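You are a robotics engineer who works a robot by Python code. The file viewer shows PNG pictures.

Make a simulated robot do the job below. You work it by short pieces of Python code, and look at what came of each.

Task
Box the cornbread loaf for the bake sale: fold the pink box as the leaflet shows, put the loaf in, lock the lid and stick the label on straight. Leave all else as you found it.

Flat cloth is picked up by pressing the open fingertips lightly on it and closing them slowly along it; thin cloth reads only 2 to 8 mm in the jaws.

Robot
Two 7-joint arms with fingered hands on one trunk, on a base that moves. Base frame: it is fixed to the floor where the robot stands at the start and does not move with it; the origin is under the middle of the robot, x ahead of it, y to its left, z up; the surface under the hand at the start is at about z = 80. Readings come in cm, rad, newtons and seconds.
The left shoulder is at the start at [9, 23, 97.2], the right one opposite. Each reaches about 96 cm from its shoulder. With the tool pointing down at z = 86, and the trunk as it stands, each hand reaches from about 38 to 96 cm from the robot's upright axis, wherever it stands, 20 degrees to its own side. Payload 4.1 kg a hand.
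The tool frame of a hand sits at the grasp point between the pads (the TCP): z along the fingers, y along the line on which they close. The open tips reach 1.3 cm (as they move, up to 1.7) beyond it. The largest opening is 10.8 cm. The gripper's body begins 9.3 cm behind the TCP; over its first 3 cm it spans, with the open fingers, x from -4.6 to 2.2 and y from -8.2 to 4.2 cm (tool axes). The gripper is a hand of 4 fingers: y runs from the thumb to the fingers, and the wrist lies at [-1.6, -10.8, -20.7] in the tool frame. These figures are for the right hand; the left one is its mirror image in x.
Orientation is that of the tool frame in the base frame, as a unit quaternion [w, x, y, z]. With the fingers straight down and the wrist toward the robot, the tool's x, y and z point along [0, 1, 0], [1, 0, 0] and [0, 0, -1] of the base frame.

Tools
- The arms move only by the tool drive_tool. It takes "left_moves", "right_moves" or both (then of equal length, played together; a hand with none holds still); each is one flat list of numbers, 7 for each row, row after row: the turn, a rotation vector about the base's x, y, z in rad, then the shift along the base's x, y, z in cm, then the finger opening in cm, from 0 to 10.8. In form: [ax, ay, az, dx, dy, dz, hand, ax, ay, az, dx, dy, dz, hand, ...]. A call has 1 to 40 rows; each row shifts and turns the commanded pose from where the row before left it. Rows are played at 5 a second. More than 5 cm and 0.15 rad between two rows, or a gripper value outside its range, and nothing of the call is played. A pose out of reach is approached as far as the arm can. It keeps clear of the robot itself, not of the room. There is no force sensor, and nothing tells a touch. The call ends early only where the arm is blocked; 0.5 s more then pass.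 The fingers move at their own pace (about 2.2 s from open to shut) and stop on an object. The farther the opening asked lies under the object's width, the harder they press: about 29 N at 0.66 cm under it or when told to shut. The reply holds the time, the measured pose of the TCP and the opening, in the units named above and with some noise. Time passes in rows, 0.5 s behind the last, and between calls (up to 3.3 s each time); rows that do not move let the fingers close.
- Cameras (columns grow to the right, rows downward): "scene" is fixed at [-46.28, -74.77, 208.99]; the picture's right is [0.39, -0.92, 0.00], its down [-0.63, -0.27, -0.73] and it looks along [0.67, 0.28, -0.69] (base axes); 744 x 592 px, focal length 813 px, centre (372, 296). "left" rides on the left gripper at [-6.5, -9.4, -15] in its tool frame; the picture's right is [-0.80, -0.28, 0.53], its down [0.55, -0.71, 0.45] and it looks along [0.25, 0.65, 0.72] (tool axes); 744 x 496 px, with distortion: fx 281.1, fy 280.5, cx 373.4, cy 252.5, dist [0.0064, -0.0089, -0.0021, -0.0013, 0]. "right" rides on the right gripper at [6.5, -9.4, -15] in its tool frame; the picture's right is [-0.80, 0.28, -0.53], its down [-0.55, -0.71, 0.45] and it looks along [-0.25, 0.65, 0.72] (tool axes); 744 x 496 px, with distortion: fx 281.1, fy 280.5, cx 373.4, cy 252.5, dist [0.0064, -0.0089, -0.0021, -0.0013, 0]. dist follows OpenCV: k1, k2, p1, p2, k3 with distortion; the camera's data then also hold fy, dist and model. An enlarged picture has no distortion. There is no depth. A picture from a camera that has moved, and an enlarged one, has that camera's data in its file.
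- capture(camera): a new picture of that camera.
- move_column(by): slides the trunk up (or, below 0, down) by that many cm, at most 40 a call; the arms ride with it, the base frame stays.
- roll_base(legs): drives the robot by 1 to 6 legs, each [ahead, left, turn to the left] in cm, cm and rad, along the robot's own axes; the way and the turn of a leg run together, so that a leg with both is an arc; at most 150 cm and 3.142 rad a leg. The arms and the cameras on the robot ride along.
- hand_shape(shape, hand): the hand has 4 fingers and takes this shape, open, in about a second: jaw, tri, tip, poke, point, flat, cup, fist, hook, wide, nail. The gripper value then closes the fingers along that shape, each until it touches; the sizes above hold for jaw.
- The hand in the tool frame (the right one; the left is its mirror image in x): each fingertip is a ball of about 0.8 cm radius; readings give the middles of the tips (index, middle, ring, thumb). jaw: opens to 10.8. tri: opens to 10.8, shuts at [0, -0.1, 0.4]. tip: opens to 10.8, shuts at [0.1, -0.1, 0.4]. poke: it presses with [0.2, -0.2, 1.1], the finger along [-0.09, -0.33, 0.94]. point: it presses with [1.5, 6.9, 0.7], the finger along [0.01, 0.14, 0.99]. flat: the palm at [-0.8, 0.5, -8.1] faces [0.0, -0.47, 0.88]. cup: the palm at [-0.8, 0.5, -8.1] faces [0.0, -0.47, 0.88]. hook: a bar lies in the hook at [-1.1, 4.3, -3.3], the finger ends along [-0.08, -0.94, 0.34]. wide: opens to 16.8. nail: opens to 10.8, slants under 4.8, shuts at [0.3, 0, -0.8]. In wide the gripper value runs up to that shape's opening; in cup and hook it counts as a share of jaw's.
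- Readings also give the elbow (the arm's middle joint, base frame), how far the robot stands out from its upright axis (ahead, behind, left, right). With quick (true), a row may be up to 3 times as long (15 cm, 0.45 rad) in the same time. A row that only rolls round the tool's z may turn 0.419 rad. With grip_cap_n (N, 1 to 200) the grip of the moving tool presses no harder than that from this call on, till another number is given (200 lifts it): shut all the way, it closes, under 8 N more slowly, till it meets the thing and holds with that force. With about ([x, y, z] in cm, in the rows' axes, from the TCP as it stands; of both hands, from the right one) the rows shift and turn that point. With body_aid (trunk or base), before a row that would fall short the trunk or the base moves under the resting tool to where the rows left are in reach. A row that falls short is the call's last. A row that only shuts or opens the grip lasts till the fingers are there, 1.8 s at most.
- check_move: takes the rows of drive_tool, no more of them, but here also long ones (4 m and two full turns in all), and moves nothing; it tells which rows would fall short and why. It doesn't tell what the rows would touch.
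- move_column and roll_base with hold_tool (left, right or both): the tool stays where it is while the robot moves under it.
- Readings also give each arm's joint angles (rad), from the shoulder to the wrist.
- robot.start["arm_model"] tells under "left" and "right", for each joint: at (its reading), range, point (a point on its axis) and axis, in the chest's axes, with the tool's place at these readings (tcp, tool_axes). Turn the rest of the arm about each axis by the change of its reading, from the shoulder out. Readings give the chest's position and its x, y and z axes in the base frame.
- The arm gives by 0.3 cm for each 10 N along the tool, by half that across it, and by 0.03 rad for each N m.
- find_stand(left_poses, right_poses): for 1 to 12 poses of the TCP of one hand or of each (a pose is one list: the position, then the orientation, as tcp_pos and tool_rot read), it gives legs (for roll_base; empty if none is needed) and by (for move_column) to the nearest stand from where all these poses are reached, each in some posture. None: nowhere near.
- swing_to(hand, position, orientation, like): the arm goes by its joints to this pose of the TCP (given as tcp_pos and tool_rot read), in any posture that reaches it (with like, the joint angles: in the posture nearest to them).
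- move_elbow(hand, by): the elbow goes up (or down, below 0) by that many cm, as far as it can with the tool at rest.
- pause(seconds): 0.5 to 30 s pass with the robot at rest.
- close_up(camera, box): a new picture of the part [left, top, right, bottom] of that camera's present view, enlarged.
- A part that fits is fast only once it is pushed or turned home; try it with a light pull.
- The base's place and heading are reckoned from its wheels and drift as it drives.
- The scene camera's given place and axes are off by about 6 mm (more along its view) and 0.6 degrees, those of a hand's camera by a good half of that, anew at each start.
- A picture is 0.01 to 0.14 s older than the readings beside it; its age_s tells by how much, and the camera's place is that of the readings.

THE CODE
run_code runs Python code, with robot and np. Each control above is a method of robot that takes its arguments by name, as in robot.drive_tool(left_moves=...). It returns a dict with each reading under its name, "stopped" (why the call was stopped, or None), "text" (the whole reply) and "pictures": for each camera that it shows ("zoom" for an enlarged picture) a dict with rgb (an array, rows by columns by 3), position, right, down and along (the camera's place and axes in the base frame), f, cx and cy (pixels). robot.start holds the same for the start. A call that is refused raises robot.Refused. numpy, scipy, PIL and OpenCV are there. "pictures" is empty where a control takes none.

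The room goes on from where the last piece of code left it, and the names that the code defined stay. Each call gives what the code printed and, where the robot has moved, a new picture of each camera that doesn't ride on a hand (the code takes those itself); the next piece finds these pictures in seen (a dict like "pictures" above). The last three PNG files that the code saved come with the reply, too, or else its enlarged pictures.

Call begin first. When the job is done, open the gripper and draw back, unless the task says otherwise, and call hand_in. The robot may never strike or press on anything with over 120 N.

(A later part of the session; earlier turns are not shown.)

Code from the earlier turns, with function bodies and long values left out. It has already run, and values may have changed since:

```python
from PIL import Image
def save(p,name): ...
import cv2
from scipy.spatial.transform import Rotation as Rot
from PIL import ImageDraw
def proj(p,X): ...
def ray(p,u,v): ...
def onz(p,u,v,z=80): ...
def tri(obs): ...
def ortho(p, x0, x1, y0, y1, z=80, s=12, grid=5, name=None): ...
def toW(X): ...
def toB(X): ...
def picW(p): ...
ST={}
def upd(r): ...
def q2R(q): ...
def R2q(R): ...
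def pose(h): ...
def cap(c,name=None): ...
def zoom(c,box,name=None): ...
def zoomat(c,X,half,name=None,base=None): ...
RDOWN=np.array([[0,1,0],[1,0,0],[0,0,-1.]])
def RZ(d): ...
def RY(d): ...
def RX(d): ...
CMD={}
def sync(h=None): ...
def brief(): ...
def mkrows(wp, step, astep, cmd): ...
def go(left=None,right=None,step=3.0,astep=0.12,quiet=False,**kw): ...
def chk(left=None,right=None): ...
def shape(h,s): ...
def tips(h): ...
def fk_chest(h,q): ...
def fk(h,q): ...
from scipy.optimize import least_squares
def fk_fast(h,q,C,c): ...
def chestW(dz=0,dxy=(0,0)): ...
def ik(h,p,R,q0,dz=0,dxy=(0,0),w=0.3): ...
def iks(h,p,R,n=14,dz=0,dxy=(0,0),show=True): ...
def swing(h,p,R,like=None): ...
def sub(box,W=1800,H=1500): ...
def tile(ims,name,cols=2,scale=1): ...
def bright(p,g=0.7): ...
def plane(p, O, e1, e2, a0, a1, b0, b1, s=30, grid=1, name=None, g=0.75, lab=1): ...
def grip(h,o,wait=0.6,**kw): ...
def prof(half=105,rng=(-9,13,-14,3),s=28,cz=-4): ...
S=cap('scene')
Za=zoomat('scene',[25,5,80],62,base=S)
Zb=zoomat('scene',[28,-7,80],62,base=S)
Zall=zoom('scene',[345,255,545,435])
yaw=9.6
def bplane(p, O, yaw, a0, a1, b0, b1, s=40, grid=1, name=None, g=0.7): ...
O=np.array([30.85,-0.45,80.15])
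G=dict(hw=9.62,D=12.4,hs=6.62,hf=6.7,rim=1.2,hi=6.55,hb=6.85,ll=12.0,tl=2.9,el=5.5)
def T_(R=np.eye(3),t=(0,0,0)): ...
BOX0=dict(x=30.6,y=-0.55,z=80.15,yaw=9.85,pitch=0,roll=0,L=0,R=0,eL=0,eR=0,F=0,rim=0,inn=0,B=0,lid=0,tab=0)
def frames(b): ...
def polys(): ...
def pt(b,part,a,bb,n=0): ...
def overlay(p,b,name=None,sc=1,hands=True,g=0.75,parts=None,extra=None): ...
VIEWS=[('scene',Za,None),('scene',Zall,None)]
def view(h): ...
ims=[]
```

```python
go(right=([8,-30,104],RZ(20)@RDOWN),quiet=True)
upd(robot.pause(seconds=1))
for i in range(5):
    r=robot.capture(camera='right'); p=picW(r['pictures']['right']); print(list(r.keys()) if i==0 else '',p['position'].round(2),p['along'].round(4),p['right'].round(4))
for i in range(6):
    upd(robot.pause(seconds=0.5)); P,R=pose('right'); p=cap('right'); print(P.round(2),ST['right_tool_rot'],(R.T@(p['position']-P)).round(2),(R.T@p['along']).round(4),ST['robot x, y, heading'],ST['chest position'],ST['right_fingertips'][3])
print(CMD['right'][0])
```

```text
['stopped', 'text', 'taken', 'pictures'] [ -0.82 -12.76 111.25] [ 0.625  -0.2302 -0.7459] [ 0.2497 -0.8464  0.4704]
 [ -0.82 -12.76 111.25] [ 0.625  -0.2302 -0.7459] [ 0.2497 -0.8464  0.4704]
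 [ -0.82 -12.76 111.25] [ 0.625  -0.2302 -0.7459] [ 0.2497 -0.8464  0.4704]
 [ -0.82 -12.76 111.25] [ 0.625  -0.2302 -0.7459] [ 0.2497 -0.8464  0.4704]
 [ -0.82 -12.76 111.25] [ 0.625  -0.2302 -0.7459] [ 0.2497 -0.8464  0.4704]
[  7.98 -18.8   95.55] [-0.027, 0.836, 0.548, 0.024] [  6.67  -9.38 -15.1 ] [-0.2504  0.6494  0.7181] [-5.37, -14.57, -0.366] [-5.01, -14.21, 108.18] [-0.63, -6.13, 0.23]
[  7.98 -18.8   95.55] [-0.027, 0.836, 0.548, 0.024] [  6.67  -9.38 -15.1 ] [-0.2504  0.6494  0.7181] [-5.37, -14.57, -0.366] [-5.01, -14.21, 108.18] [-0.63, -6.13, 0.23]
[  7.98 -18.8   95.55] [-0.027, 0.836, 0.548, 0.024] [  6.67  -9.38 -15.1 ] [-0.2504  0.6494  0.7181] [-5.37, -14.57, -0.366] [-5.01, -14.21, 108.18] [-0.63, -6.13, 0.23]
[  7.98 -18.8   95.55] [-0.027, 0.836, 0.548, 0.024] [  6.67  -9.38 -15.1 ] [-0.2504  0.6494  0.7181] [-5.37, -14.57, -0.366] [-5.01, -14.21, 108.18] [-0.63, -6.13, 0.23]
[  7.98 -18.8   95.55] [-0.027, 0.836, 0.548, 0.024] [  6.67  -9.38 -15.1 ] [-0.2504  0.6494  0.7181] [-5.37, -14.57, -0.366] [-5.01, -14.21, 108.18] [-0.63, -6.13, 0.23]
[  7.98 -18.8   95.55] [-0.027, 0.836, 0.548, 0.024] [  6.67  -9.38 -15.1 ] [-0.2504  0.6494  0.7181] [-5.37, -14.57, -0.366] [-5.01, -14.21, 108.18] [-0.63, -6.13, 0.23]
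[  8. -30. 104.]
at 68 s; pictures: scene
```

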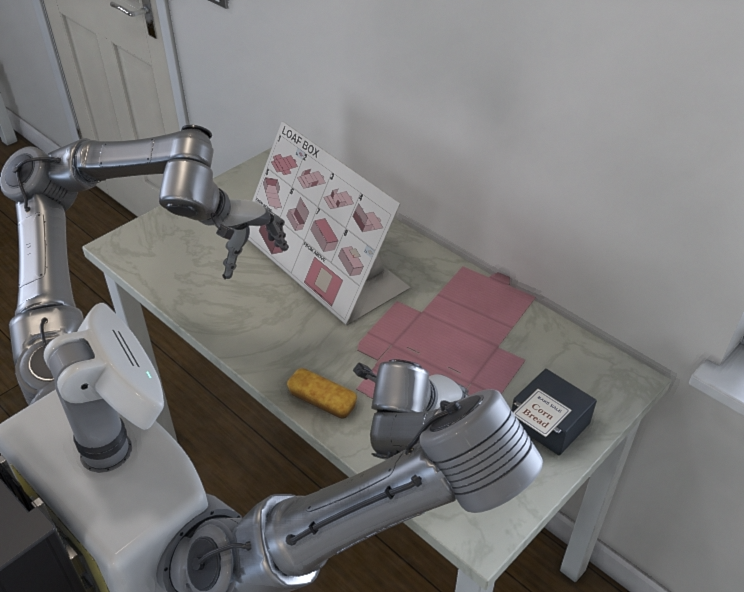

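```python
brief(); sync('right')
chk(right=([8,-30,104],RZ(20)@RDOWN))
chk(right=([14,-28,104],RZ(20)@RDOWN))
def go(left=None,right=None,step=3.0,astep=0.12,quiet=False,tol=1.0,**kw):
    wp={}
    if left is not None: wp['left']=left if isinstance(left,list) else [left]
    if right is not None: wp['right']=right if isinstance(right,list) else [right]
    rows,states=mkrows(wp,step,astep,CMD)
    n=len(next(iter(rows.values())))
    for i in range(0,n,40):
        a={h+'_moves':[float(x) for r_ in rows[h][i:i+40] for x in r_] for h in rows}
        r=upd(robot.drive_tool(**a,**kw)); ST['last']=r['text']
        for h in rows: CMD[h]=list(states[h][min(i+40,n)-1])
        extra=[l for l in r['text'].split('\n') if not any(l.startswith(k) for k in('t:','left_','right_','trunk travel','robot x','stands out','chest '))]
        err=max(np.linalg.norm(pose(h)[0]-CMD[h][0]) for h in rows)
        if extra: print('NOTE',extra)
        if r['stopped'] or err>tol or any('short' in l for l in extra):
            print('STOPPED/SHORT',r['stopped'],round(err,2)); brief()
            for h in rows: sync(h)
            return False
    if not quiet: brief()
    return True
```

```text
left tcp [  5.91  22.25 110.13] err [-0.09  0.25  0.13] rot err [ 0.  -0.2  0.1] open 10.53 jaw q [ 1.63  1.42 -0.94  2.07 -1.61  1.57 -2.09] elb [-16.  54. 123.]
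right tcp [  7.98 -18.8   95.55] err [-0.02 11.2  -8.45] rot err [  3.8   1.7 -22.8] open 10.8 jaw q [ 2.43  1.17 -2.56  2.52  0.82 -0.75  2.1 ] elb [-17. -44. 137.]
every row is in reach
right fingertips at the last pose, as now bent (base frame): [[39.0, -59.8, 103.6], [39.1, -61.7, 103.6], [39.0, -63.5, 104.0], [26.8, -61.3, 103.8]]
every row is in reach
right fingertips at the last pose, as now bent (base frame): [[45.3, -60.1, 103.6], [45.4, -62.0, 103.6], [45.3, -63.8, 104.0], [33.1, -61.5, 103.8]]
at 68 s; pictures: scene
```

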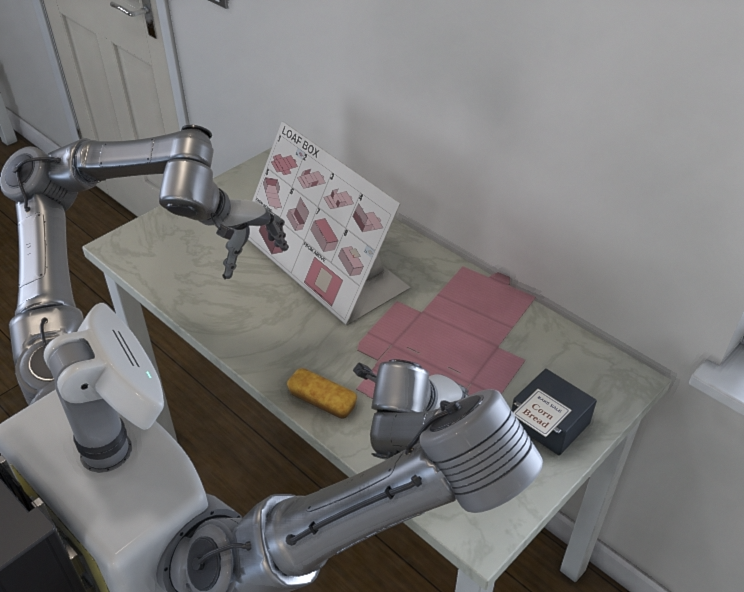

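```python
go(right=[([16,-24,100],RZ(10)@RDOWN),([14,-38,104],RZ(20)@RDOWN)])
ims=[]
for P,R in [([14,16,102],RZ(-20)@RDOWN),([16,6,96],RZ(0)@RY(15)@RDOWN),([26,2,104],RZ(-30)@RY(25)@RDOWN),([30,-4,104],RZ(20)@RY(20)@RDOWN),([12,8,92],RZ(-10)@RY(-10)@RDOWN)]:
    ok=go(left=(P,R),quiet=True); print(ok,np.round(ST['left_joint angles'],2))
    if not ok: break
    ims.append(overlay(view('left'),BOX0))
tile(ims,'t.png',2,0.7)
go(left=([12,20,104],RZ(-10)@RDOWN))
```

```text
NOTE ["right joints allow a turn about the tool's z of: [2.967, -3.316]"]
left tcp [  6.05  22.1  110.2 ] err [0.05 0.1  0.2 ] rot err [-0.   0.   0.1] open 10.53 jaw q [ 1.63  1.42 -0.94  2.07 -1.61  1.57 -2.09] elb [-16.  54. 123.]
right tcp [ 13.81 -38.35 104.07] err [-0.19 -0.35  0.07] rot err [ 0.1 -0.3 -0.1] open 10.8 jaw q [ 2.25  1.7  -2.13  2.13  1.67 -0.82  0.47] elb [-28. -57. 127.]
NOTE ["left joints allow a turn about the tool's z of: [0.349, -5.934]"]
True [ 1.47  1.22 -1.02  1.9  -1.72  1.29 -2.42]
NOTE ["left joints allow a turn about the tool's z of: [0.698, -2.094]"]
True [ 1.57  0.82 -1.16  1.62 -1.76  1.54 -2.02]
NOTE ["left joints allow a turn about the tool's z of: [0.0, -1.396]"]
True [ 1.72  0.53 -1.13  0.82 -1.57  1.62 -3.  ]
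NOTE ["left joints allow a turn about the tool's z of: [0.873, -0.349]"]
True [ 1.84  0.34 -1.24  0.56 -1.7   1.63 -2.19]
NOTE ["left joints allow a turn about the tool's z of: [0.873, -5.236]"]
True [ 1.58  1.   -1.32  2.17 -2.23  1.31 -1.68]
NOTE ["left joints allow a turn about the tool's z of: [0.524, -5.76]"]
left tcp [ 11.66  19.84 104.27] err [-0.34 -0.16  0.27] rot err [-0.4 -0.3  0.2] open 10.53 jaw q [ 1.66  1.37 -1.22  1.99 -1.67  1.25 -2.25] elb [-14.  53. 123.]
right tcp [ 13.78 -38.28 103.96] err [-0.22 -0.28 -0.04] rot err [ 0.1 -0.3 -0.1] open 10.8 jaw q [ 2.25  1.7  -2.13  2.14  1.66 -0.81  0.48] elb [-28. -57. 127.]
at 83 s; pictures: scene, t.png
```

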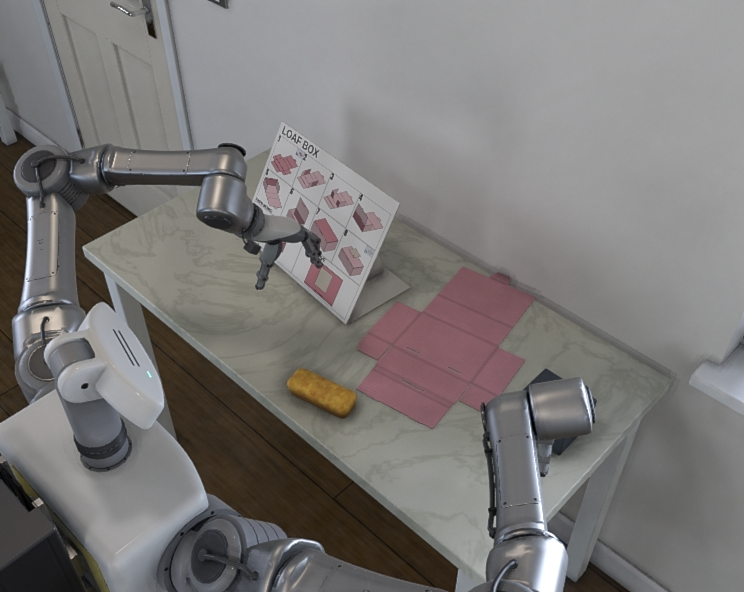

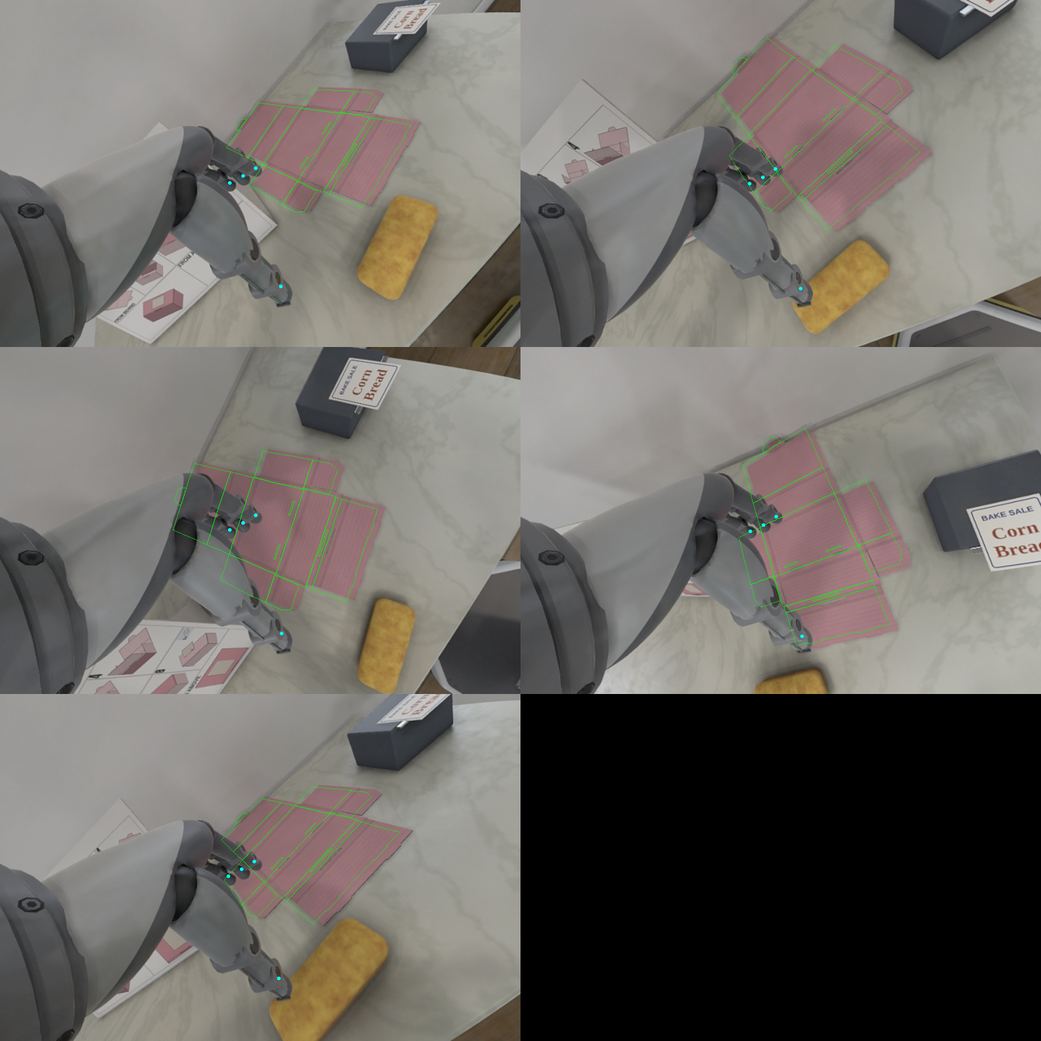

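```python
from scipy.ndimage import map_coordinates, gaussian_filter
def pinkness(p):
    a=p['rgb'].astype(float); k=a[...,0]-a[...,1]; k=np.where(a[...,2]<a[...,1]-12,0,k); return gaussian_filter(k,0.6)
def corr(p,c):
    q=dict(p); A=np.array([p['right'],p['down'],p['along']]).T
    U,_,Vt=np.linalg.svd(A);A=U@Vt
    q['position']=p['position']+A@c[:3]; A2=A@Rot.from_rotvec(c[3:6]).as_matrix()
    q['right'],q['down'],q['along']=A2.T; return q
segs=[((-14.45,-8.9),(-14.45,-6.8),(-1,0)),((-14.45,-3.2),(-14.45,3.2),(-1,0)),((-14.45,6.8),(-14.45,8.9),(-1,0)),((31.25,-9.3),(31.25,-2.9),(1,0)),((31.25,2.9),(31.25,9.3),(1,0))]
for s_ in(1,-1):
    segs+=[((-14.2,s_*9.11),(-8.1,s_*9.41),(0,s_)),((-5.35,s_*10.3),(-5.35,s_*14.7),(-1,0)),((0.5,s_*16.24),(12,s_*16.24),(0,s_)),((12.28,s_*10),(12.28,s_*16),(1,0)),((12.8,s_*9.62),(31,s_*9.62),(0,s_))]
SP=[];SN=[]
for a,b,n in segs:
    L=np.linalg.norm(np.subtract(a,b))
    for t in np.linspace(0,1,max(3,int(L/0.8))): SP.append(np.add(a,t*np.subtract(b,a)));SN.append(n)
SP=np.array(SP);SN=np.array(SN,float)
def flatpts(x,y,z,yaw,sc=1,P=SP): return np.c_[P*sc,np.zeros(len(P))]@RZ(yaw).T+[x,y,z]
def findedges(p,K,X,X2,rng):
    uv=proj(p,X);uv2=proj(p,X2); H,W=K.shape; out=[]
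    for i in range(len(X)):
        d=uv2[i]-uv[i]; L=np.linalg.norm(d)/0.1; 
        n=d/np.linalg.norm(d); r=max(rng*L,3); ts=np.arange(-r-3,r+3,0.25); P=uv[i]+ts[:,None]*n
        if P.min()<1 or P[:,0].max()>W-2 or P[:,1].max()>H-2: continue
        v=map_coordinates(K,[P[:,1],P[:,0]],order=1); a=v[:8].mean(); b=v[-8:].mean()
        if a<22 or b>10: continue
        idx=np.where((v[:-1]>(a+b)/2)&(v[1:]<=(a+b)/2))[0]
        if len(idx)!=1: continue
        j=idx[0]; t=ts[j]+0.25*(v[j]-(a+b)/2)/(v[j]-v[j+1]); out.append((i,uv[i]+t*n))
    return out
KS=[pinkness(v[1]) for v in VIEWS]
ci={'scene':0,'left':1,'right':2}
x=np.r_[30.0,-1.2,80.15,9.85,1.0,np.zeros(18)]
TANG=np.c_[-SN[:,1],SN[:,0]]
for rng in(1.6,1.0,0.5,0.35):
    E=[]
    for (c,p,_),K in zip(VIEWS,KS):
        q=corr(p,x[5+6*ci[c]:11+6*ci[c]]); E.append(findedges(q,K,flatpts(*x[:5]),flatpts(*x[:5],P=SP+0.1*SN),rng))
    def res(x,det=False):
        out=[]
        for (c,p,_),e in zip(VIEWS,E):
            if not e: out.append(np.zeros(0)); continue
            q=corr(p,x[5+6*ci[c]:11+6*ci[c]]); I=[i for i,_ in e]; U=np.array([u for _,u in e])
            X=flatpts(*x[:5],P=SP[I]); a=proj(q,X); b=proj(q,flatpts(*x[:5],P=SP[I]+0.1*TANG[I])); t=(b-a)/np.linalg.norm(b-a,axis=1)[:,None]
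            out.append(((U-a)[:,0]*t[:,1]-(U-a)[:,1]*t[:,0])/q['f']*np.linalg.norm(X-q['position'],axis=1)/0.05)
        if det: return out
        pr=np.r_[x[5:8]/1.0,x[8:11]/0.01,x[11:14]/0.3,x[14:17]/0.006,x[17:20]/0.3,x[20:23]/0.006,(x[4]-1)/0.01]
        return np.r_[np.concatenate(out),pr*2]
    x=least_squares(res,x,loss='soft_l1').x
    print(rng,x[:5].round(3),[len(e) for e in E])
print([round(0.05*np.sqrt(np.median(r_**2)),3) for r_ in res(x,True)])
CAL={c:x[5+6*i:11+6*i] for c,i in ci.items()}
for c in CAL: print(c,CAL[c][:3].round(2),np.degrees(CAL[c][3:]).round(2))
```

```text
1.6 [29.887 -1.758 80.146 10.002  0.999] [22, 127, 134, 134, 95, 69, 124, 111, 118, 112, 134, 122, 132, 132, 115, 99, 85, 86, 93, 53, 108, 108]
1.0 [29.892 -1.735 80.163  9.996  0.999] [27, 139, 139, 140, 108, 82, 112, 104, 122, 117, 137, 125, 140, 139, 123, 107, 88, 88, 99, 63, 113, 113]
0.5 [29.89  -1.731 80.157  9.999  0.999] [30, 139, 139, 140, 111, 84, 110, 104, 122, 120, 137, 127, 140, 137, 125, 115, 87, 89, 100, 66, 111, 108]
0.35 [29.891 -1.729 80.153 10.002  0.999] [30, 139, 139, 140, 112, 87, 110, 103, 122, 122, 137, 128, 140, 137, 126, 114, 87, 89, 100, 66, 111, 104]
[np.float64(0.009), np.float64(0.007), np.float64(0.032), np.float64(0.091), np.float64(0.038), np.float64(0.064), np.float64(0.096), np.float64(0.062), np.float64(0.024), np.float64(0.018), np.float64(0.034), np.float64(0.03), np.float64(0.042), np.float64(0.019), np.float64(0.022), np.float64(0.015), np.float64(0.104), np.float64(0.12), np.float64(0.031), np.float64(0.034), np.float64(0.049), np.float64(0.06)]
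scene [ 0.15  0.87 -0.49] [-0.04  0.06 -0.17]
left [ 0.21 -0.48 -0.01] [-0.38 -0.47  0.04]
right [-0.12  0.02  0.23] [ 0.2  -0.16 -0.62]
at 83 s; pictures: none, as the robot has not moved
```

```python
SCOFF=dict(t=np.zeros(3),yaw=0.0)
def fixpic(p,c):
    q=corr(picW(p),CAL[c])
    if c=='scene':
        Rz=RZ(SCOFF['yaw']); q['position']=Rz@q['position']+SCOFF['t']
        for k in('right','down','along'): q[k]=Rz@q[k]
    q['cam']=c
    return q
def cap(c,name=None):
    p=fixpic(robot.capture(camera=c)['pictures'][c],c)
    if name: save(p,name)
    return p
def zoom(c,box,name=None):
    p=fixpic(robot.close_up(camera=c,box=[int(b) for b in box])['pictures']['zoom'],c)
    if name: save(p,name)
    return p
_src=None
def fitflat(pics,x0,rngs=(1.5,0.7,0.35)):
    x=np.array(x0,float); Ks=[pinkness(p) for p in pics]
    for rng in rngs:
        E=[findedges(p,K,flatpts(x[0],x[1],80.15,x[2]),flatpts(x[0],x[1],80.15,x[2],P=SP+0.1*SN),rng) for p,K in zip(pics,Ks)]
        def res(x):
            out=[]
            for q,e in zip(pics,E):
                if not e: continue
                I=[i for i,_ in e]; U=np.array([u for _,u in e])
                X=flatpts(x[0],x[1],80.15,x[2],P=SP[I]); a=proj(q,X); b=proj(q,flatpts(x[0],x[1],80.15,x[2],P=SP[I]+0.1*TANG[I])); t=(b-a)/np.linalg.norm(b-a,axis=1)[:,None]
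                out.append(((U-a)[:,0]*t[:,1]-(U-a)[:,1]*t[:,0])/q['f']*np.linalg.norm(X-q['position'],axis=1)/0.05)
            return np.concatenate(out)
        x=least_squares(res,x,loss='soft_l1').x
    print('fit',x.round(2),[len(e) for e in E],round(0.05*np.sqrt(np.median(res(x)**2)),3))
    return x
def go(left=None,right=None,step=3.0,astep=0.12,quiet=False,tol=1.0,**kw):
    wp={}
    if left is not None: wp['left']=left if isinstance(left,list) else [left]
    if right is not None: wp['right']=right if isinstance(right,list) else [right]
    rows,states=mkrows(wp,step,astep,CMD)
    n=len(next(iter(rows.values())))
    for i in range(0,n,40):
        a={h+'_moves':[float(x) for r_ in rows[h][i:i+40] for x in r_] for h in rows}
        r=upd(robot.drive_tool(**a,**kw)); ST['last']=r['text']
        for h in rows: CMD[h]=list(states[h][min(i+40,n)-1])
        extra=[l for l in r['text'].split('\n') if not any(l.startswith(k) for k in('t:','left_','right_','trunk travel','robot x','stands out','chest ')) and 'joints allow' not in l]
        err=max(np.linalg.norm(pose(h)[0]-CMD[h][0]) for h in rows)
        if extra: print('NOTE',extra)
        if r['stopped'] or err>tol or any('short' in l for l in extra):
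            print('STOPPED/SHORT',r['stopped'],round(err,2)); brief()
            for h in rows: sync(h)
            return False
    if not quiet: brief()
    return True
r=upd(robot.roll_base(legs=[[-18,0,0]])); sync(); print(ST['robot x, y, heading'],toW(ST['chest position']))
q,e,mg,pts=ik('right',np.array([6,-26,102.]),RZ(15)@RDOWN,np.array([1.1,0.96,-1.08,1.92,1.2,-1.1,0.5])); print(q.round(2),e,mg)
go(left=([8,16,102],RZ(-10)@RDOWN),right=([6,-26,102.],RZ(15)@RDOWN))
pl=cap('left');pr=cap('right');ps=zoom('scene',[345,255,545,435])
x0=[29.89,-1.73,10.0]
xl=fitflat([pl],x0);xr=fitflat([pr],x0);xs=fitflat([ps],x0)
```

```text
[-22.15, -7.77, -0.365] [-62.39207996  -0.19037717 108.38      ]
[ 1.49  1.29 -1.24  1.94  1.35 -1.11  0.82] 0.0004436052719707517 0.5755297509819226
left tcp [  8.13  15.94 101.81] err [ 0.13 -0.06 -0.19] rot err [0.2 0.  0.2] open 10.53 jaw q [ 1.62  1.05 -1.26  1.5  -1.73  1.19 -2.46] elb [-24.  45. 120.]
right tcp [  6.01 -25.99 101.81] err [ 0.01  0.01 -0.19] rot err [0.3 0.1 0.2] open 10.8 jaw q [ 2.11  1.28 -2.09  1.96  1.49 -0.68  0.9 ] elb [-33. -49. 131.]
fit [29.95 -1.51 10.09] [140] 0.018
fit [29.63 -1.47 10.2 ] [136] 0.059
fit [29.87 -1.73 10.  ] [119] 0.012
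at 87 s; pictures: scene, 169_zoom.png
```

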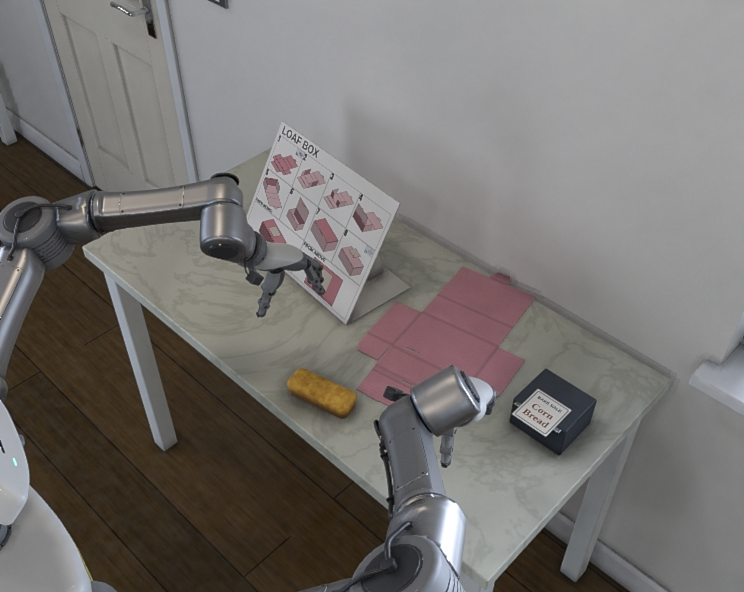

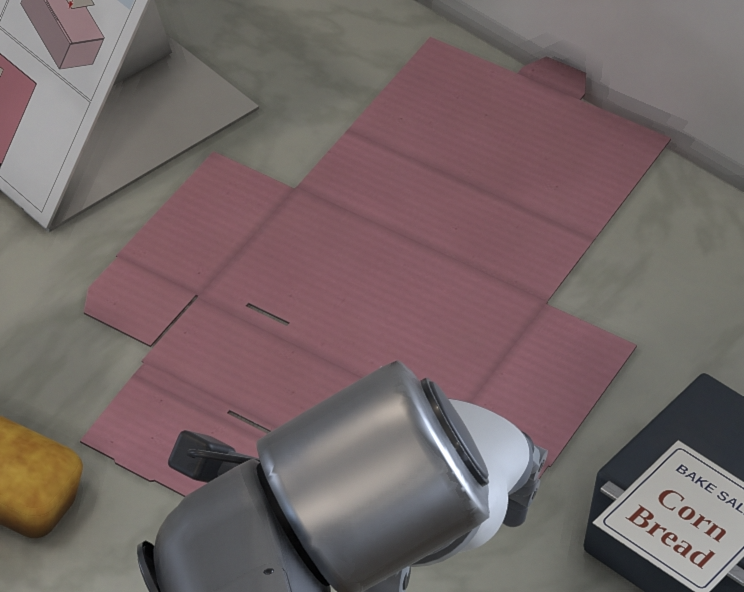

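```python
SCOFF['t']=np.array([-0.08,0.24,0]); ps=zoom('scene',[275,345,375,425])
def loafmask(p):
    a=p['rgb'].astype(float); m=((a[...,0]-a[...,2])>0.55*a[...,0])&(a[...,0]>40)&(a[...,1]>0.5*a[...,0])
    m=cv2.morphologyEx(m.astype(np.uint8),cv2.MORPH_OPEN,np.ones((3,3),np.uint8))
    n,lab,st,_=cv2.connectedComponentsWithStats(m); k=1+np.argmax(st[1:,4]); return lab==k
dirs=np.array([[np.cos(a),np.sin(a)] for a in np.linspace(0,2*np.pi,36,endpoint=False)])
sph=np.random.RandomState(1).randn(300,3); sph/=np.linalg.norm(sph,axis=1)[:,None]
def loafpts(x):
    cx,cy,yaw,L,W,H,r=x; C=np.array([[a*(W/2-r),b*(L/2-r),H/2+c*(H/2-r)] for a in(-1,1) for b in(-1,1) for c in(-1,1)])
    return (C[:,None]+r*sph).reshape(-1,3)@RZ(yaw).T+[cx,cy,80]
def fitloaf(pics,x0,fix=False):
    sup=[]
    for p in pics:
        v,u=np.nonzero(loafmask(p)); sup.append((np.c_[u,v]@dirs.T).max(0)+0.3)
    def res(x):
        if fix: x=np.r_[x,x0[3:]]
        P=loafpts(x); return np.concatenate([((proj(p,P)@dirs.T).max(0)-s)/p['f']*np.linalg.norm(p['position']-P.mean(0)) for p,s in zip(pics,sup)])
    s=least_squares(res,x0[:3] if fix else x0,loss='soft_l1',f_scale=0.1); print(s.x.round(2),np.sqrt(np.median(s.fun**2)).round(3)); return np.r_[s.x,x0[3:]] if fix else s.x
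LOAF=fitloaf([ps,pl,pr],[8,8,15,14,6,4,1.2])
tile([overlay(p,None,extra=loafpts(LOAF)[::12],hands=False) for p in(ps,pl,pr)],'t.png',2,0.8)
# table edge
S=cap('scene'); 
print([onz(S,*uv).round(2) for uv in[(83,248),(488,583)]])
ortho(pl,-8,22,-15,40,s=14,name='o1.png')
```

```text
[ 7.55  8.08 11.63 14.28  5.42  3.95  1.48] 0.111
[array([-0.37, 84.69, 80.  ]), array([ -0.62, -40.54,  80.  ])]
at 87 s; pictures: t.png, o1.png
```

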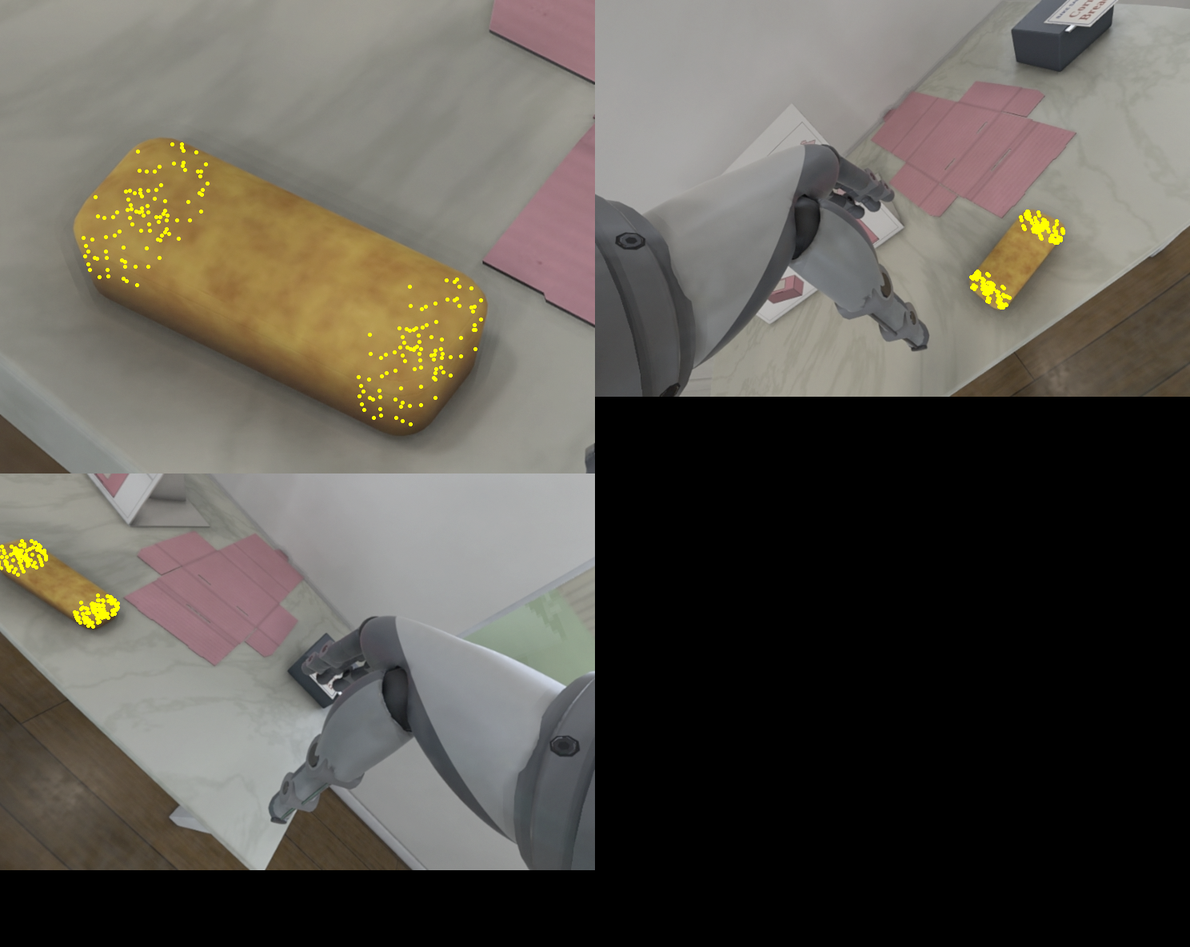

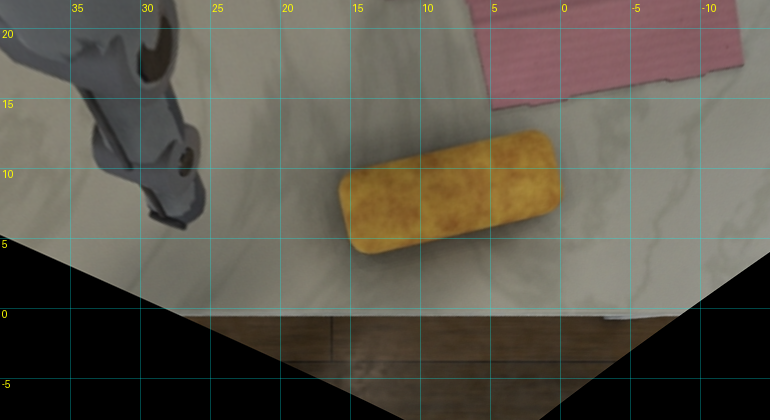

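```python
Rl=RZ(11.6)@RDOWN
c=np.array([7.5,8.1,0])+Rl@[-0.6,0,0]
go(left=[(c+[0,0,92],Rl,9.0)])
go(left=[(c+[0,0,82.3],Rl,9.0)],step=2)
print(tips('left').round(2))
p1=cap('left')
grip('left',3.0,wait=1.0,grip_cap_n=8)
print(tips('left').round(2))
p2=cap('right')
tile([overlay(p1,None),overlay(zoomat('right',[7.5,8,83],110,base=p2),None)],'t.png')
```

```text
left tcp [ 7.66  7.47 92.05] err [ 0.04 -0.05  0.05] rot err [-0.1  0.2  0. ] open 8.95 jaw q [ 1.64  0.78 -1.4   1.51 -2.    1.34 -1.8 ] elb [-18.  37. 118.]
right tcp [  6.1  -26.05 101.87] err [ 0.1  -0.05 -0.13] rot err [ 0.4 -0.1  0.2] open 10.8 jaw q [ 2.11  1.28 -2.09  1.96  1.49 -0.68  0.9 ] elb [-32. -49. 131.]
left tcp [ 7.68  7.51 82.36] err [ 0.06 -0.01  0.06] rot err [-0.1  0.2 -0.1] open 8.84 jaw q [ 1.52  0.72 -1.46  1.5  -2.13  1.24 -1.71] elb [-17.  36. 113.]
right tcp [  6.08 -26.02 101.9 ] err [ 0.08 -0.02 -0.1 ] rot err [ 0.4 -0.1  0.2] open 10.8 jaw q [ 2.11  1.28 -2.09  1.96  1.49 -0.68  0.9 ] elb [-32. -49. 131.]
[[12.92  7.67 82.08]
 [12.7   9.55 82.01]
 [12.34 11.24 82.37]
 [ 2.5   7.02 82.13]]
left open 4.91 [[-0.88, 3.12, 0.4], [1.03, 3.53, 0.33], [2.76, 3.88, 0.0], [0.34, -3.19, 0.25]]
[[10.92  7.23 81.93]
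 [10.95  9.18 82.  ]
 [10.95 10.95 82.33]
 [ 4.5   7.18 82.12]]
at 93 s; pictures: scene, t.png
```

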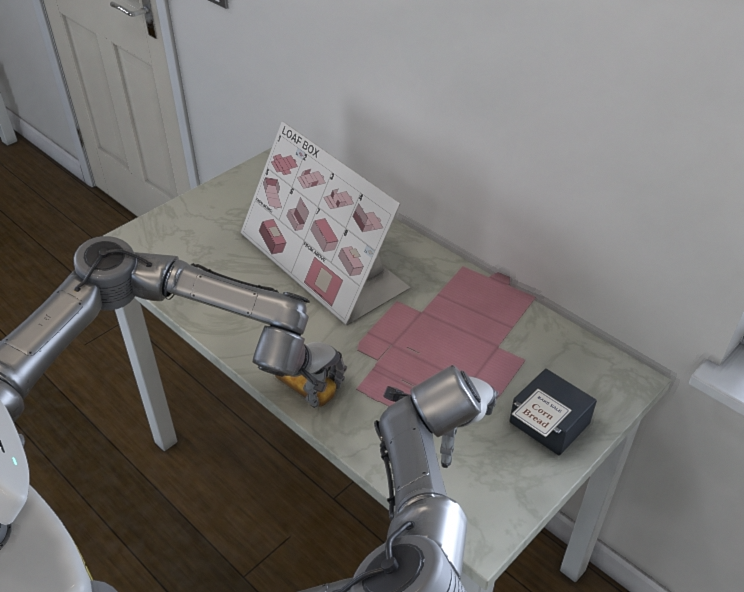

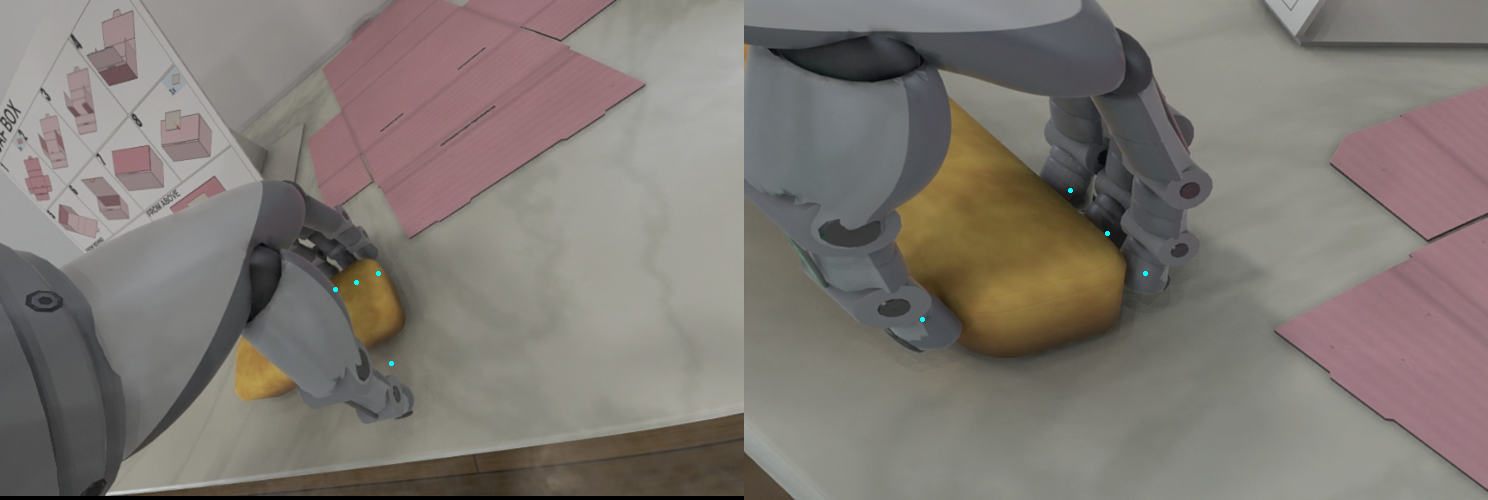

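```python
ps=zoom('scene',[265,335,375,425]); pr=cap('right'); pl=cap('left')
tile([ortho(ps,-2,20,-6,22,z=83,s=25,grid=2),ortho(pr,-2,20,-6,22,z=83,s=25,grid=2),overlay(ps,None),overlay(pl,None)],'t.png')
```

```text
at 93 s; pictures: t.png
```

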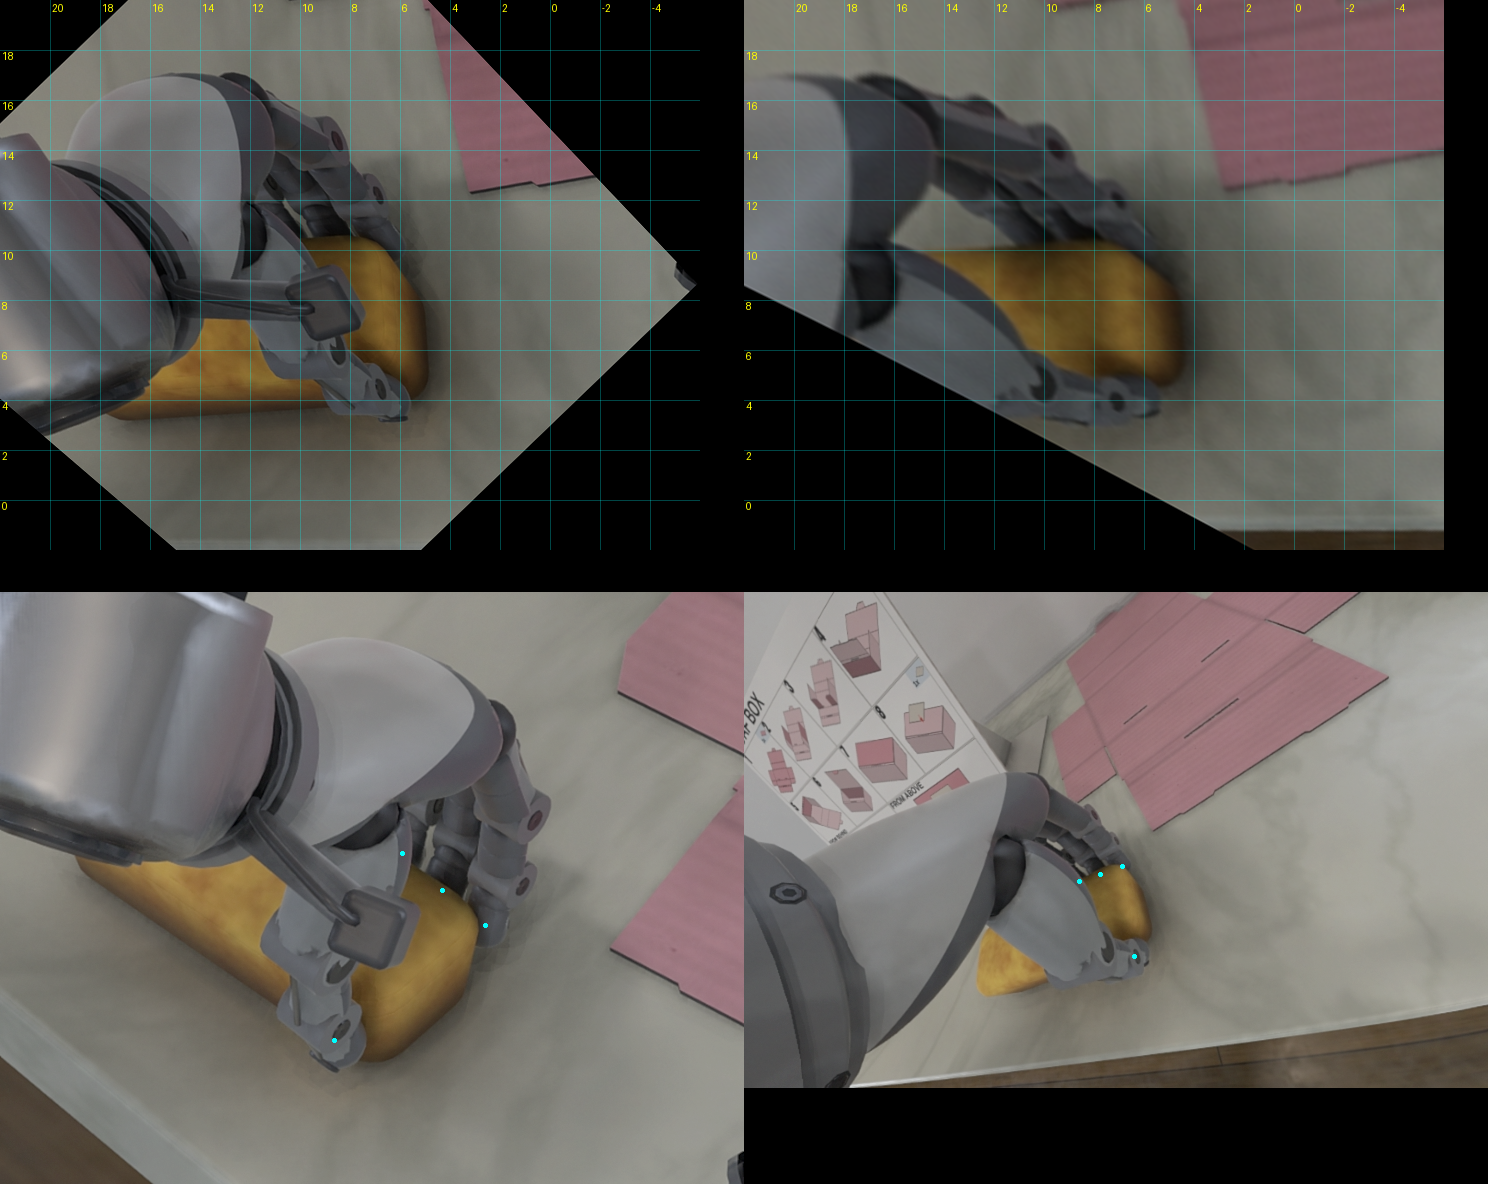

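```python
tile([overlay(p1,None,hands=False,extra=loafpts(LOAF)[::20]),overlay(pl,None,hands=False,extra=loafpts(LOAF)[::20]),overlay(ps,None,hands=False,extra=loafpts(LOAF)[::20]),overlay(cap('scene'),None,hands=False,extra=loafpts(LOAF)[::40])],'t.png')
```

```text
at 93 s; pictures: t.png
```

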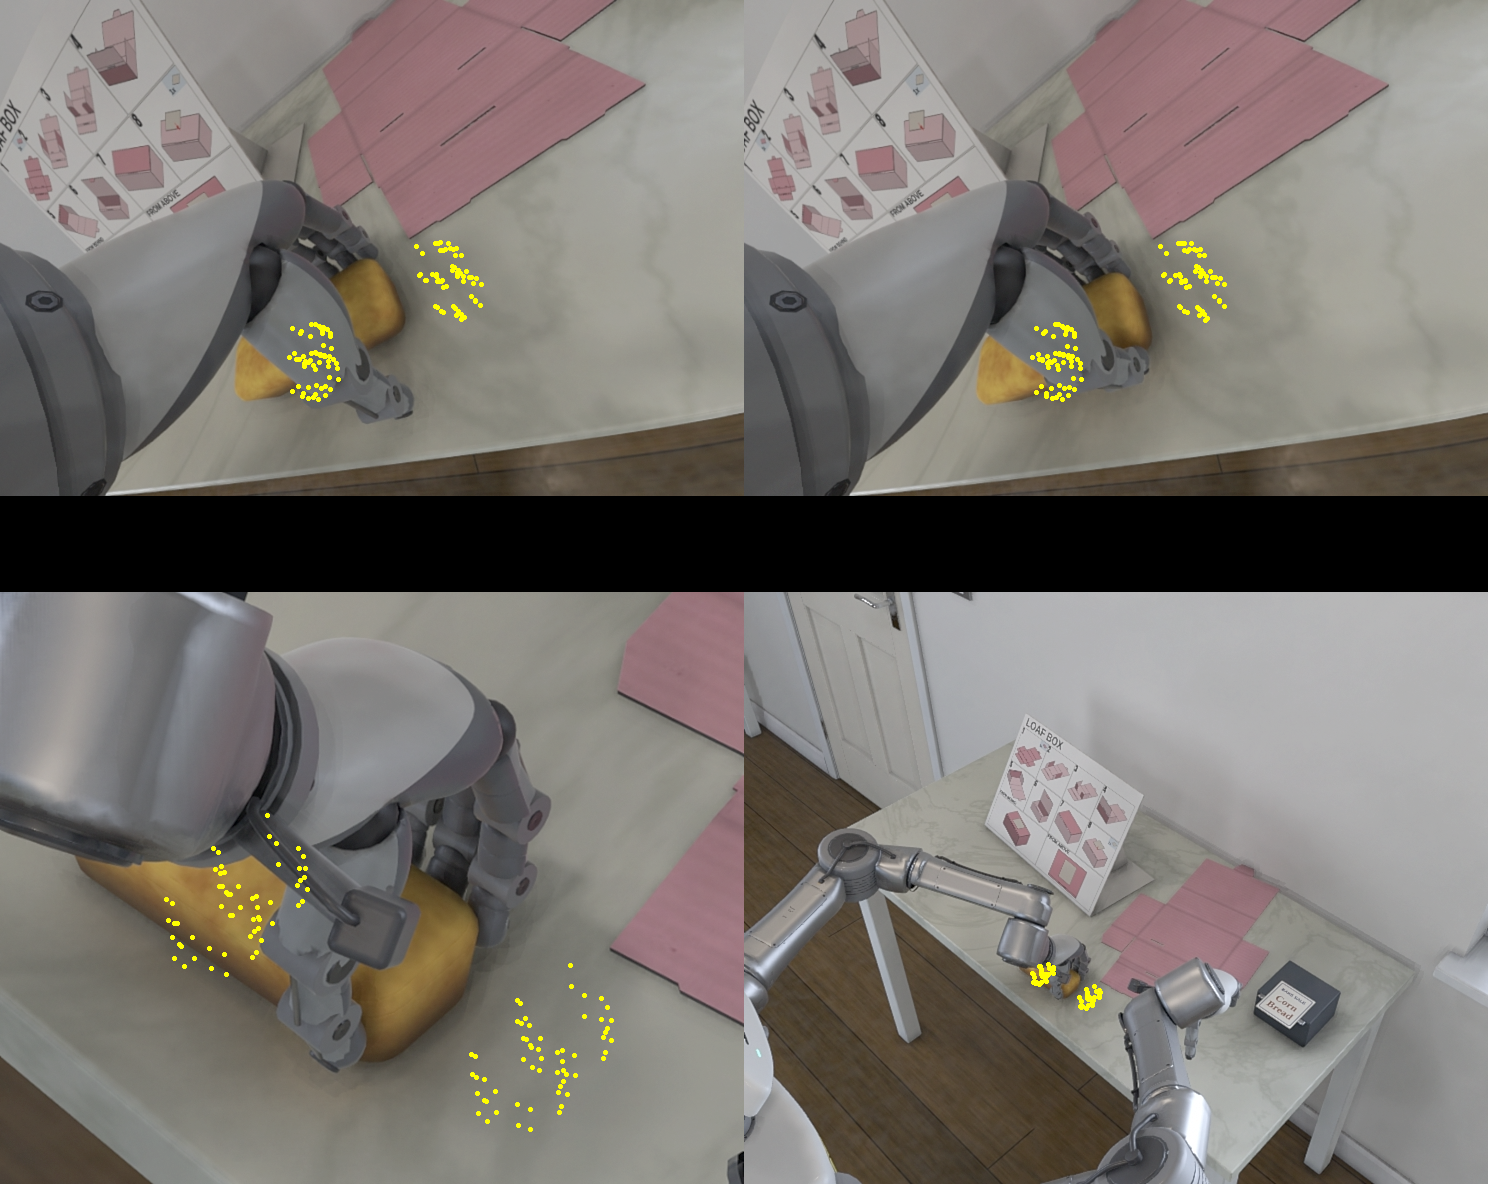

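```python
grip('left',9.5,wait=0.5)
go(left=[(c+[0,0,92],Rl,9.5),([10,26,100],RZ(0)@RDOWN,9.5)],quiet=True)
ps=zoom('scene',[255,330,375,425]); pl=cap('left'); pr=cap('right')
LOAF=fitloaf([ps,pl],np.r_[7.5,12,5,LOAF[3:]],fix=True)
tile([overlay(p,None,extra=loafpts(LOAF)[::12],hands=False) for p in(ps,pl)],'t.png',2,0.8)
fitflat([pl],[29.8,-1.5,10])
```

```text
left open 9.7 [[-0.9, 5.5, 0.5], [0.97, 5.58, 0.44], [2.76, 5.58, 0.04], [0.62, -5.5, 0.3]]
[ 7.44 13.43  2.86] 0.116
fit [29.88 -1.44 10.11] [134] 0.019
at 99 s; pictures: scene, t.png
```

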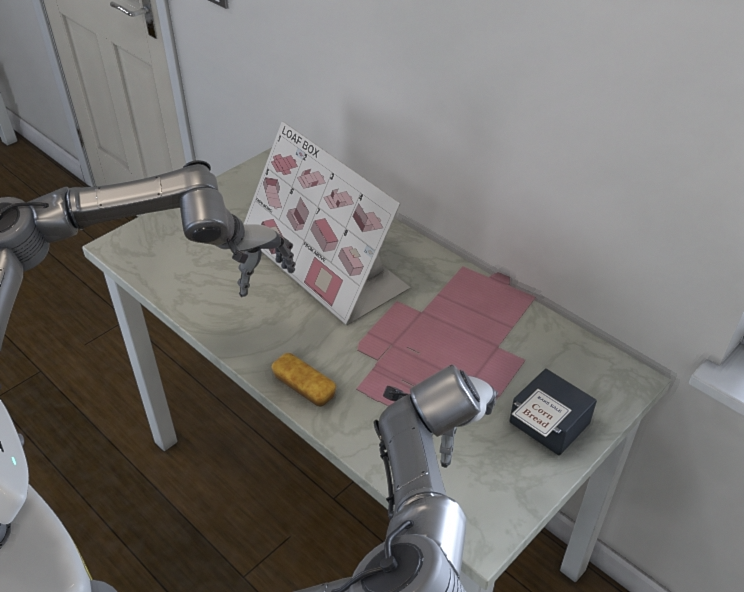

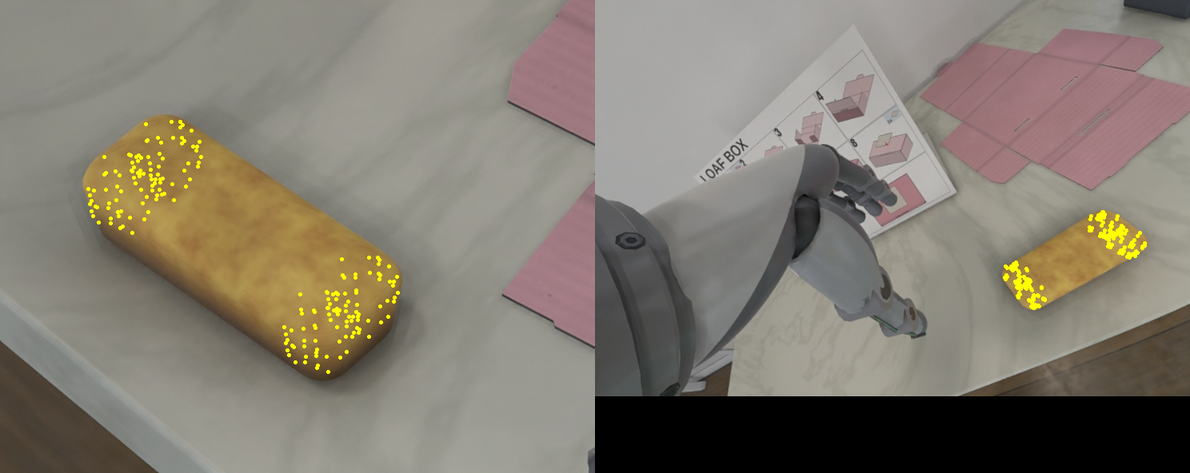

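```python
Rl=RZ(LOAF[2])@RDOWN
c=np.array([LOAF[0],LOAF[1],0])+Rl@[-0.6,0,0]
go(left=[(c+[0,0,92],Rl,9.5)],quiet=True)
go(left=[(c+[0,0,82.2],Rl,9.5)],step=2)
p1=cap('left'); a=overlay(p1,None,extra=loafpts(LOAF)[::20])
b=overlay(zoom('scene',[245,320,375,425]),None,extra=loafpts(LOAF)[::20])
tile([a,b],'t.png')
```

```text
left tcp [ 7.58 12.79 82.13] err [ 0.11 -0.04 -0.07] rot err [ 0.1  0.4 -0.1] open 9.7 jaw q [ 1.45  0.87 -1.42  1.56 -2.12  1.11 -1.92] elb [-20.  41. 112.]
right tcp [  6.16 -26.08 101.89] err [ 0.16 -0.08 -0.11] rot err [ 0.4 -0.1  0.2] open 10.8 jaw q [ 2.11  1.28 -2.09  1.96  1.49 -0.68  0.9 ] elb [-32. -49. 131.]
at 102 s; pictures: scene, t.png
```

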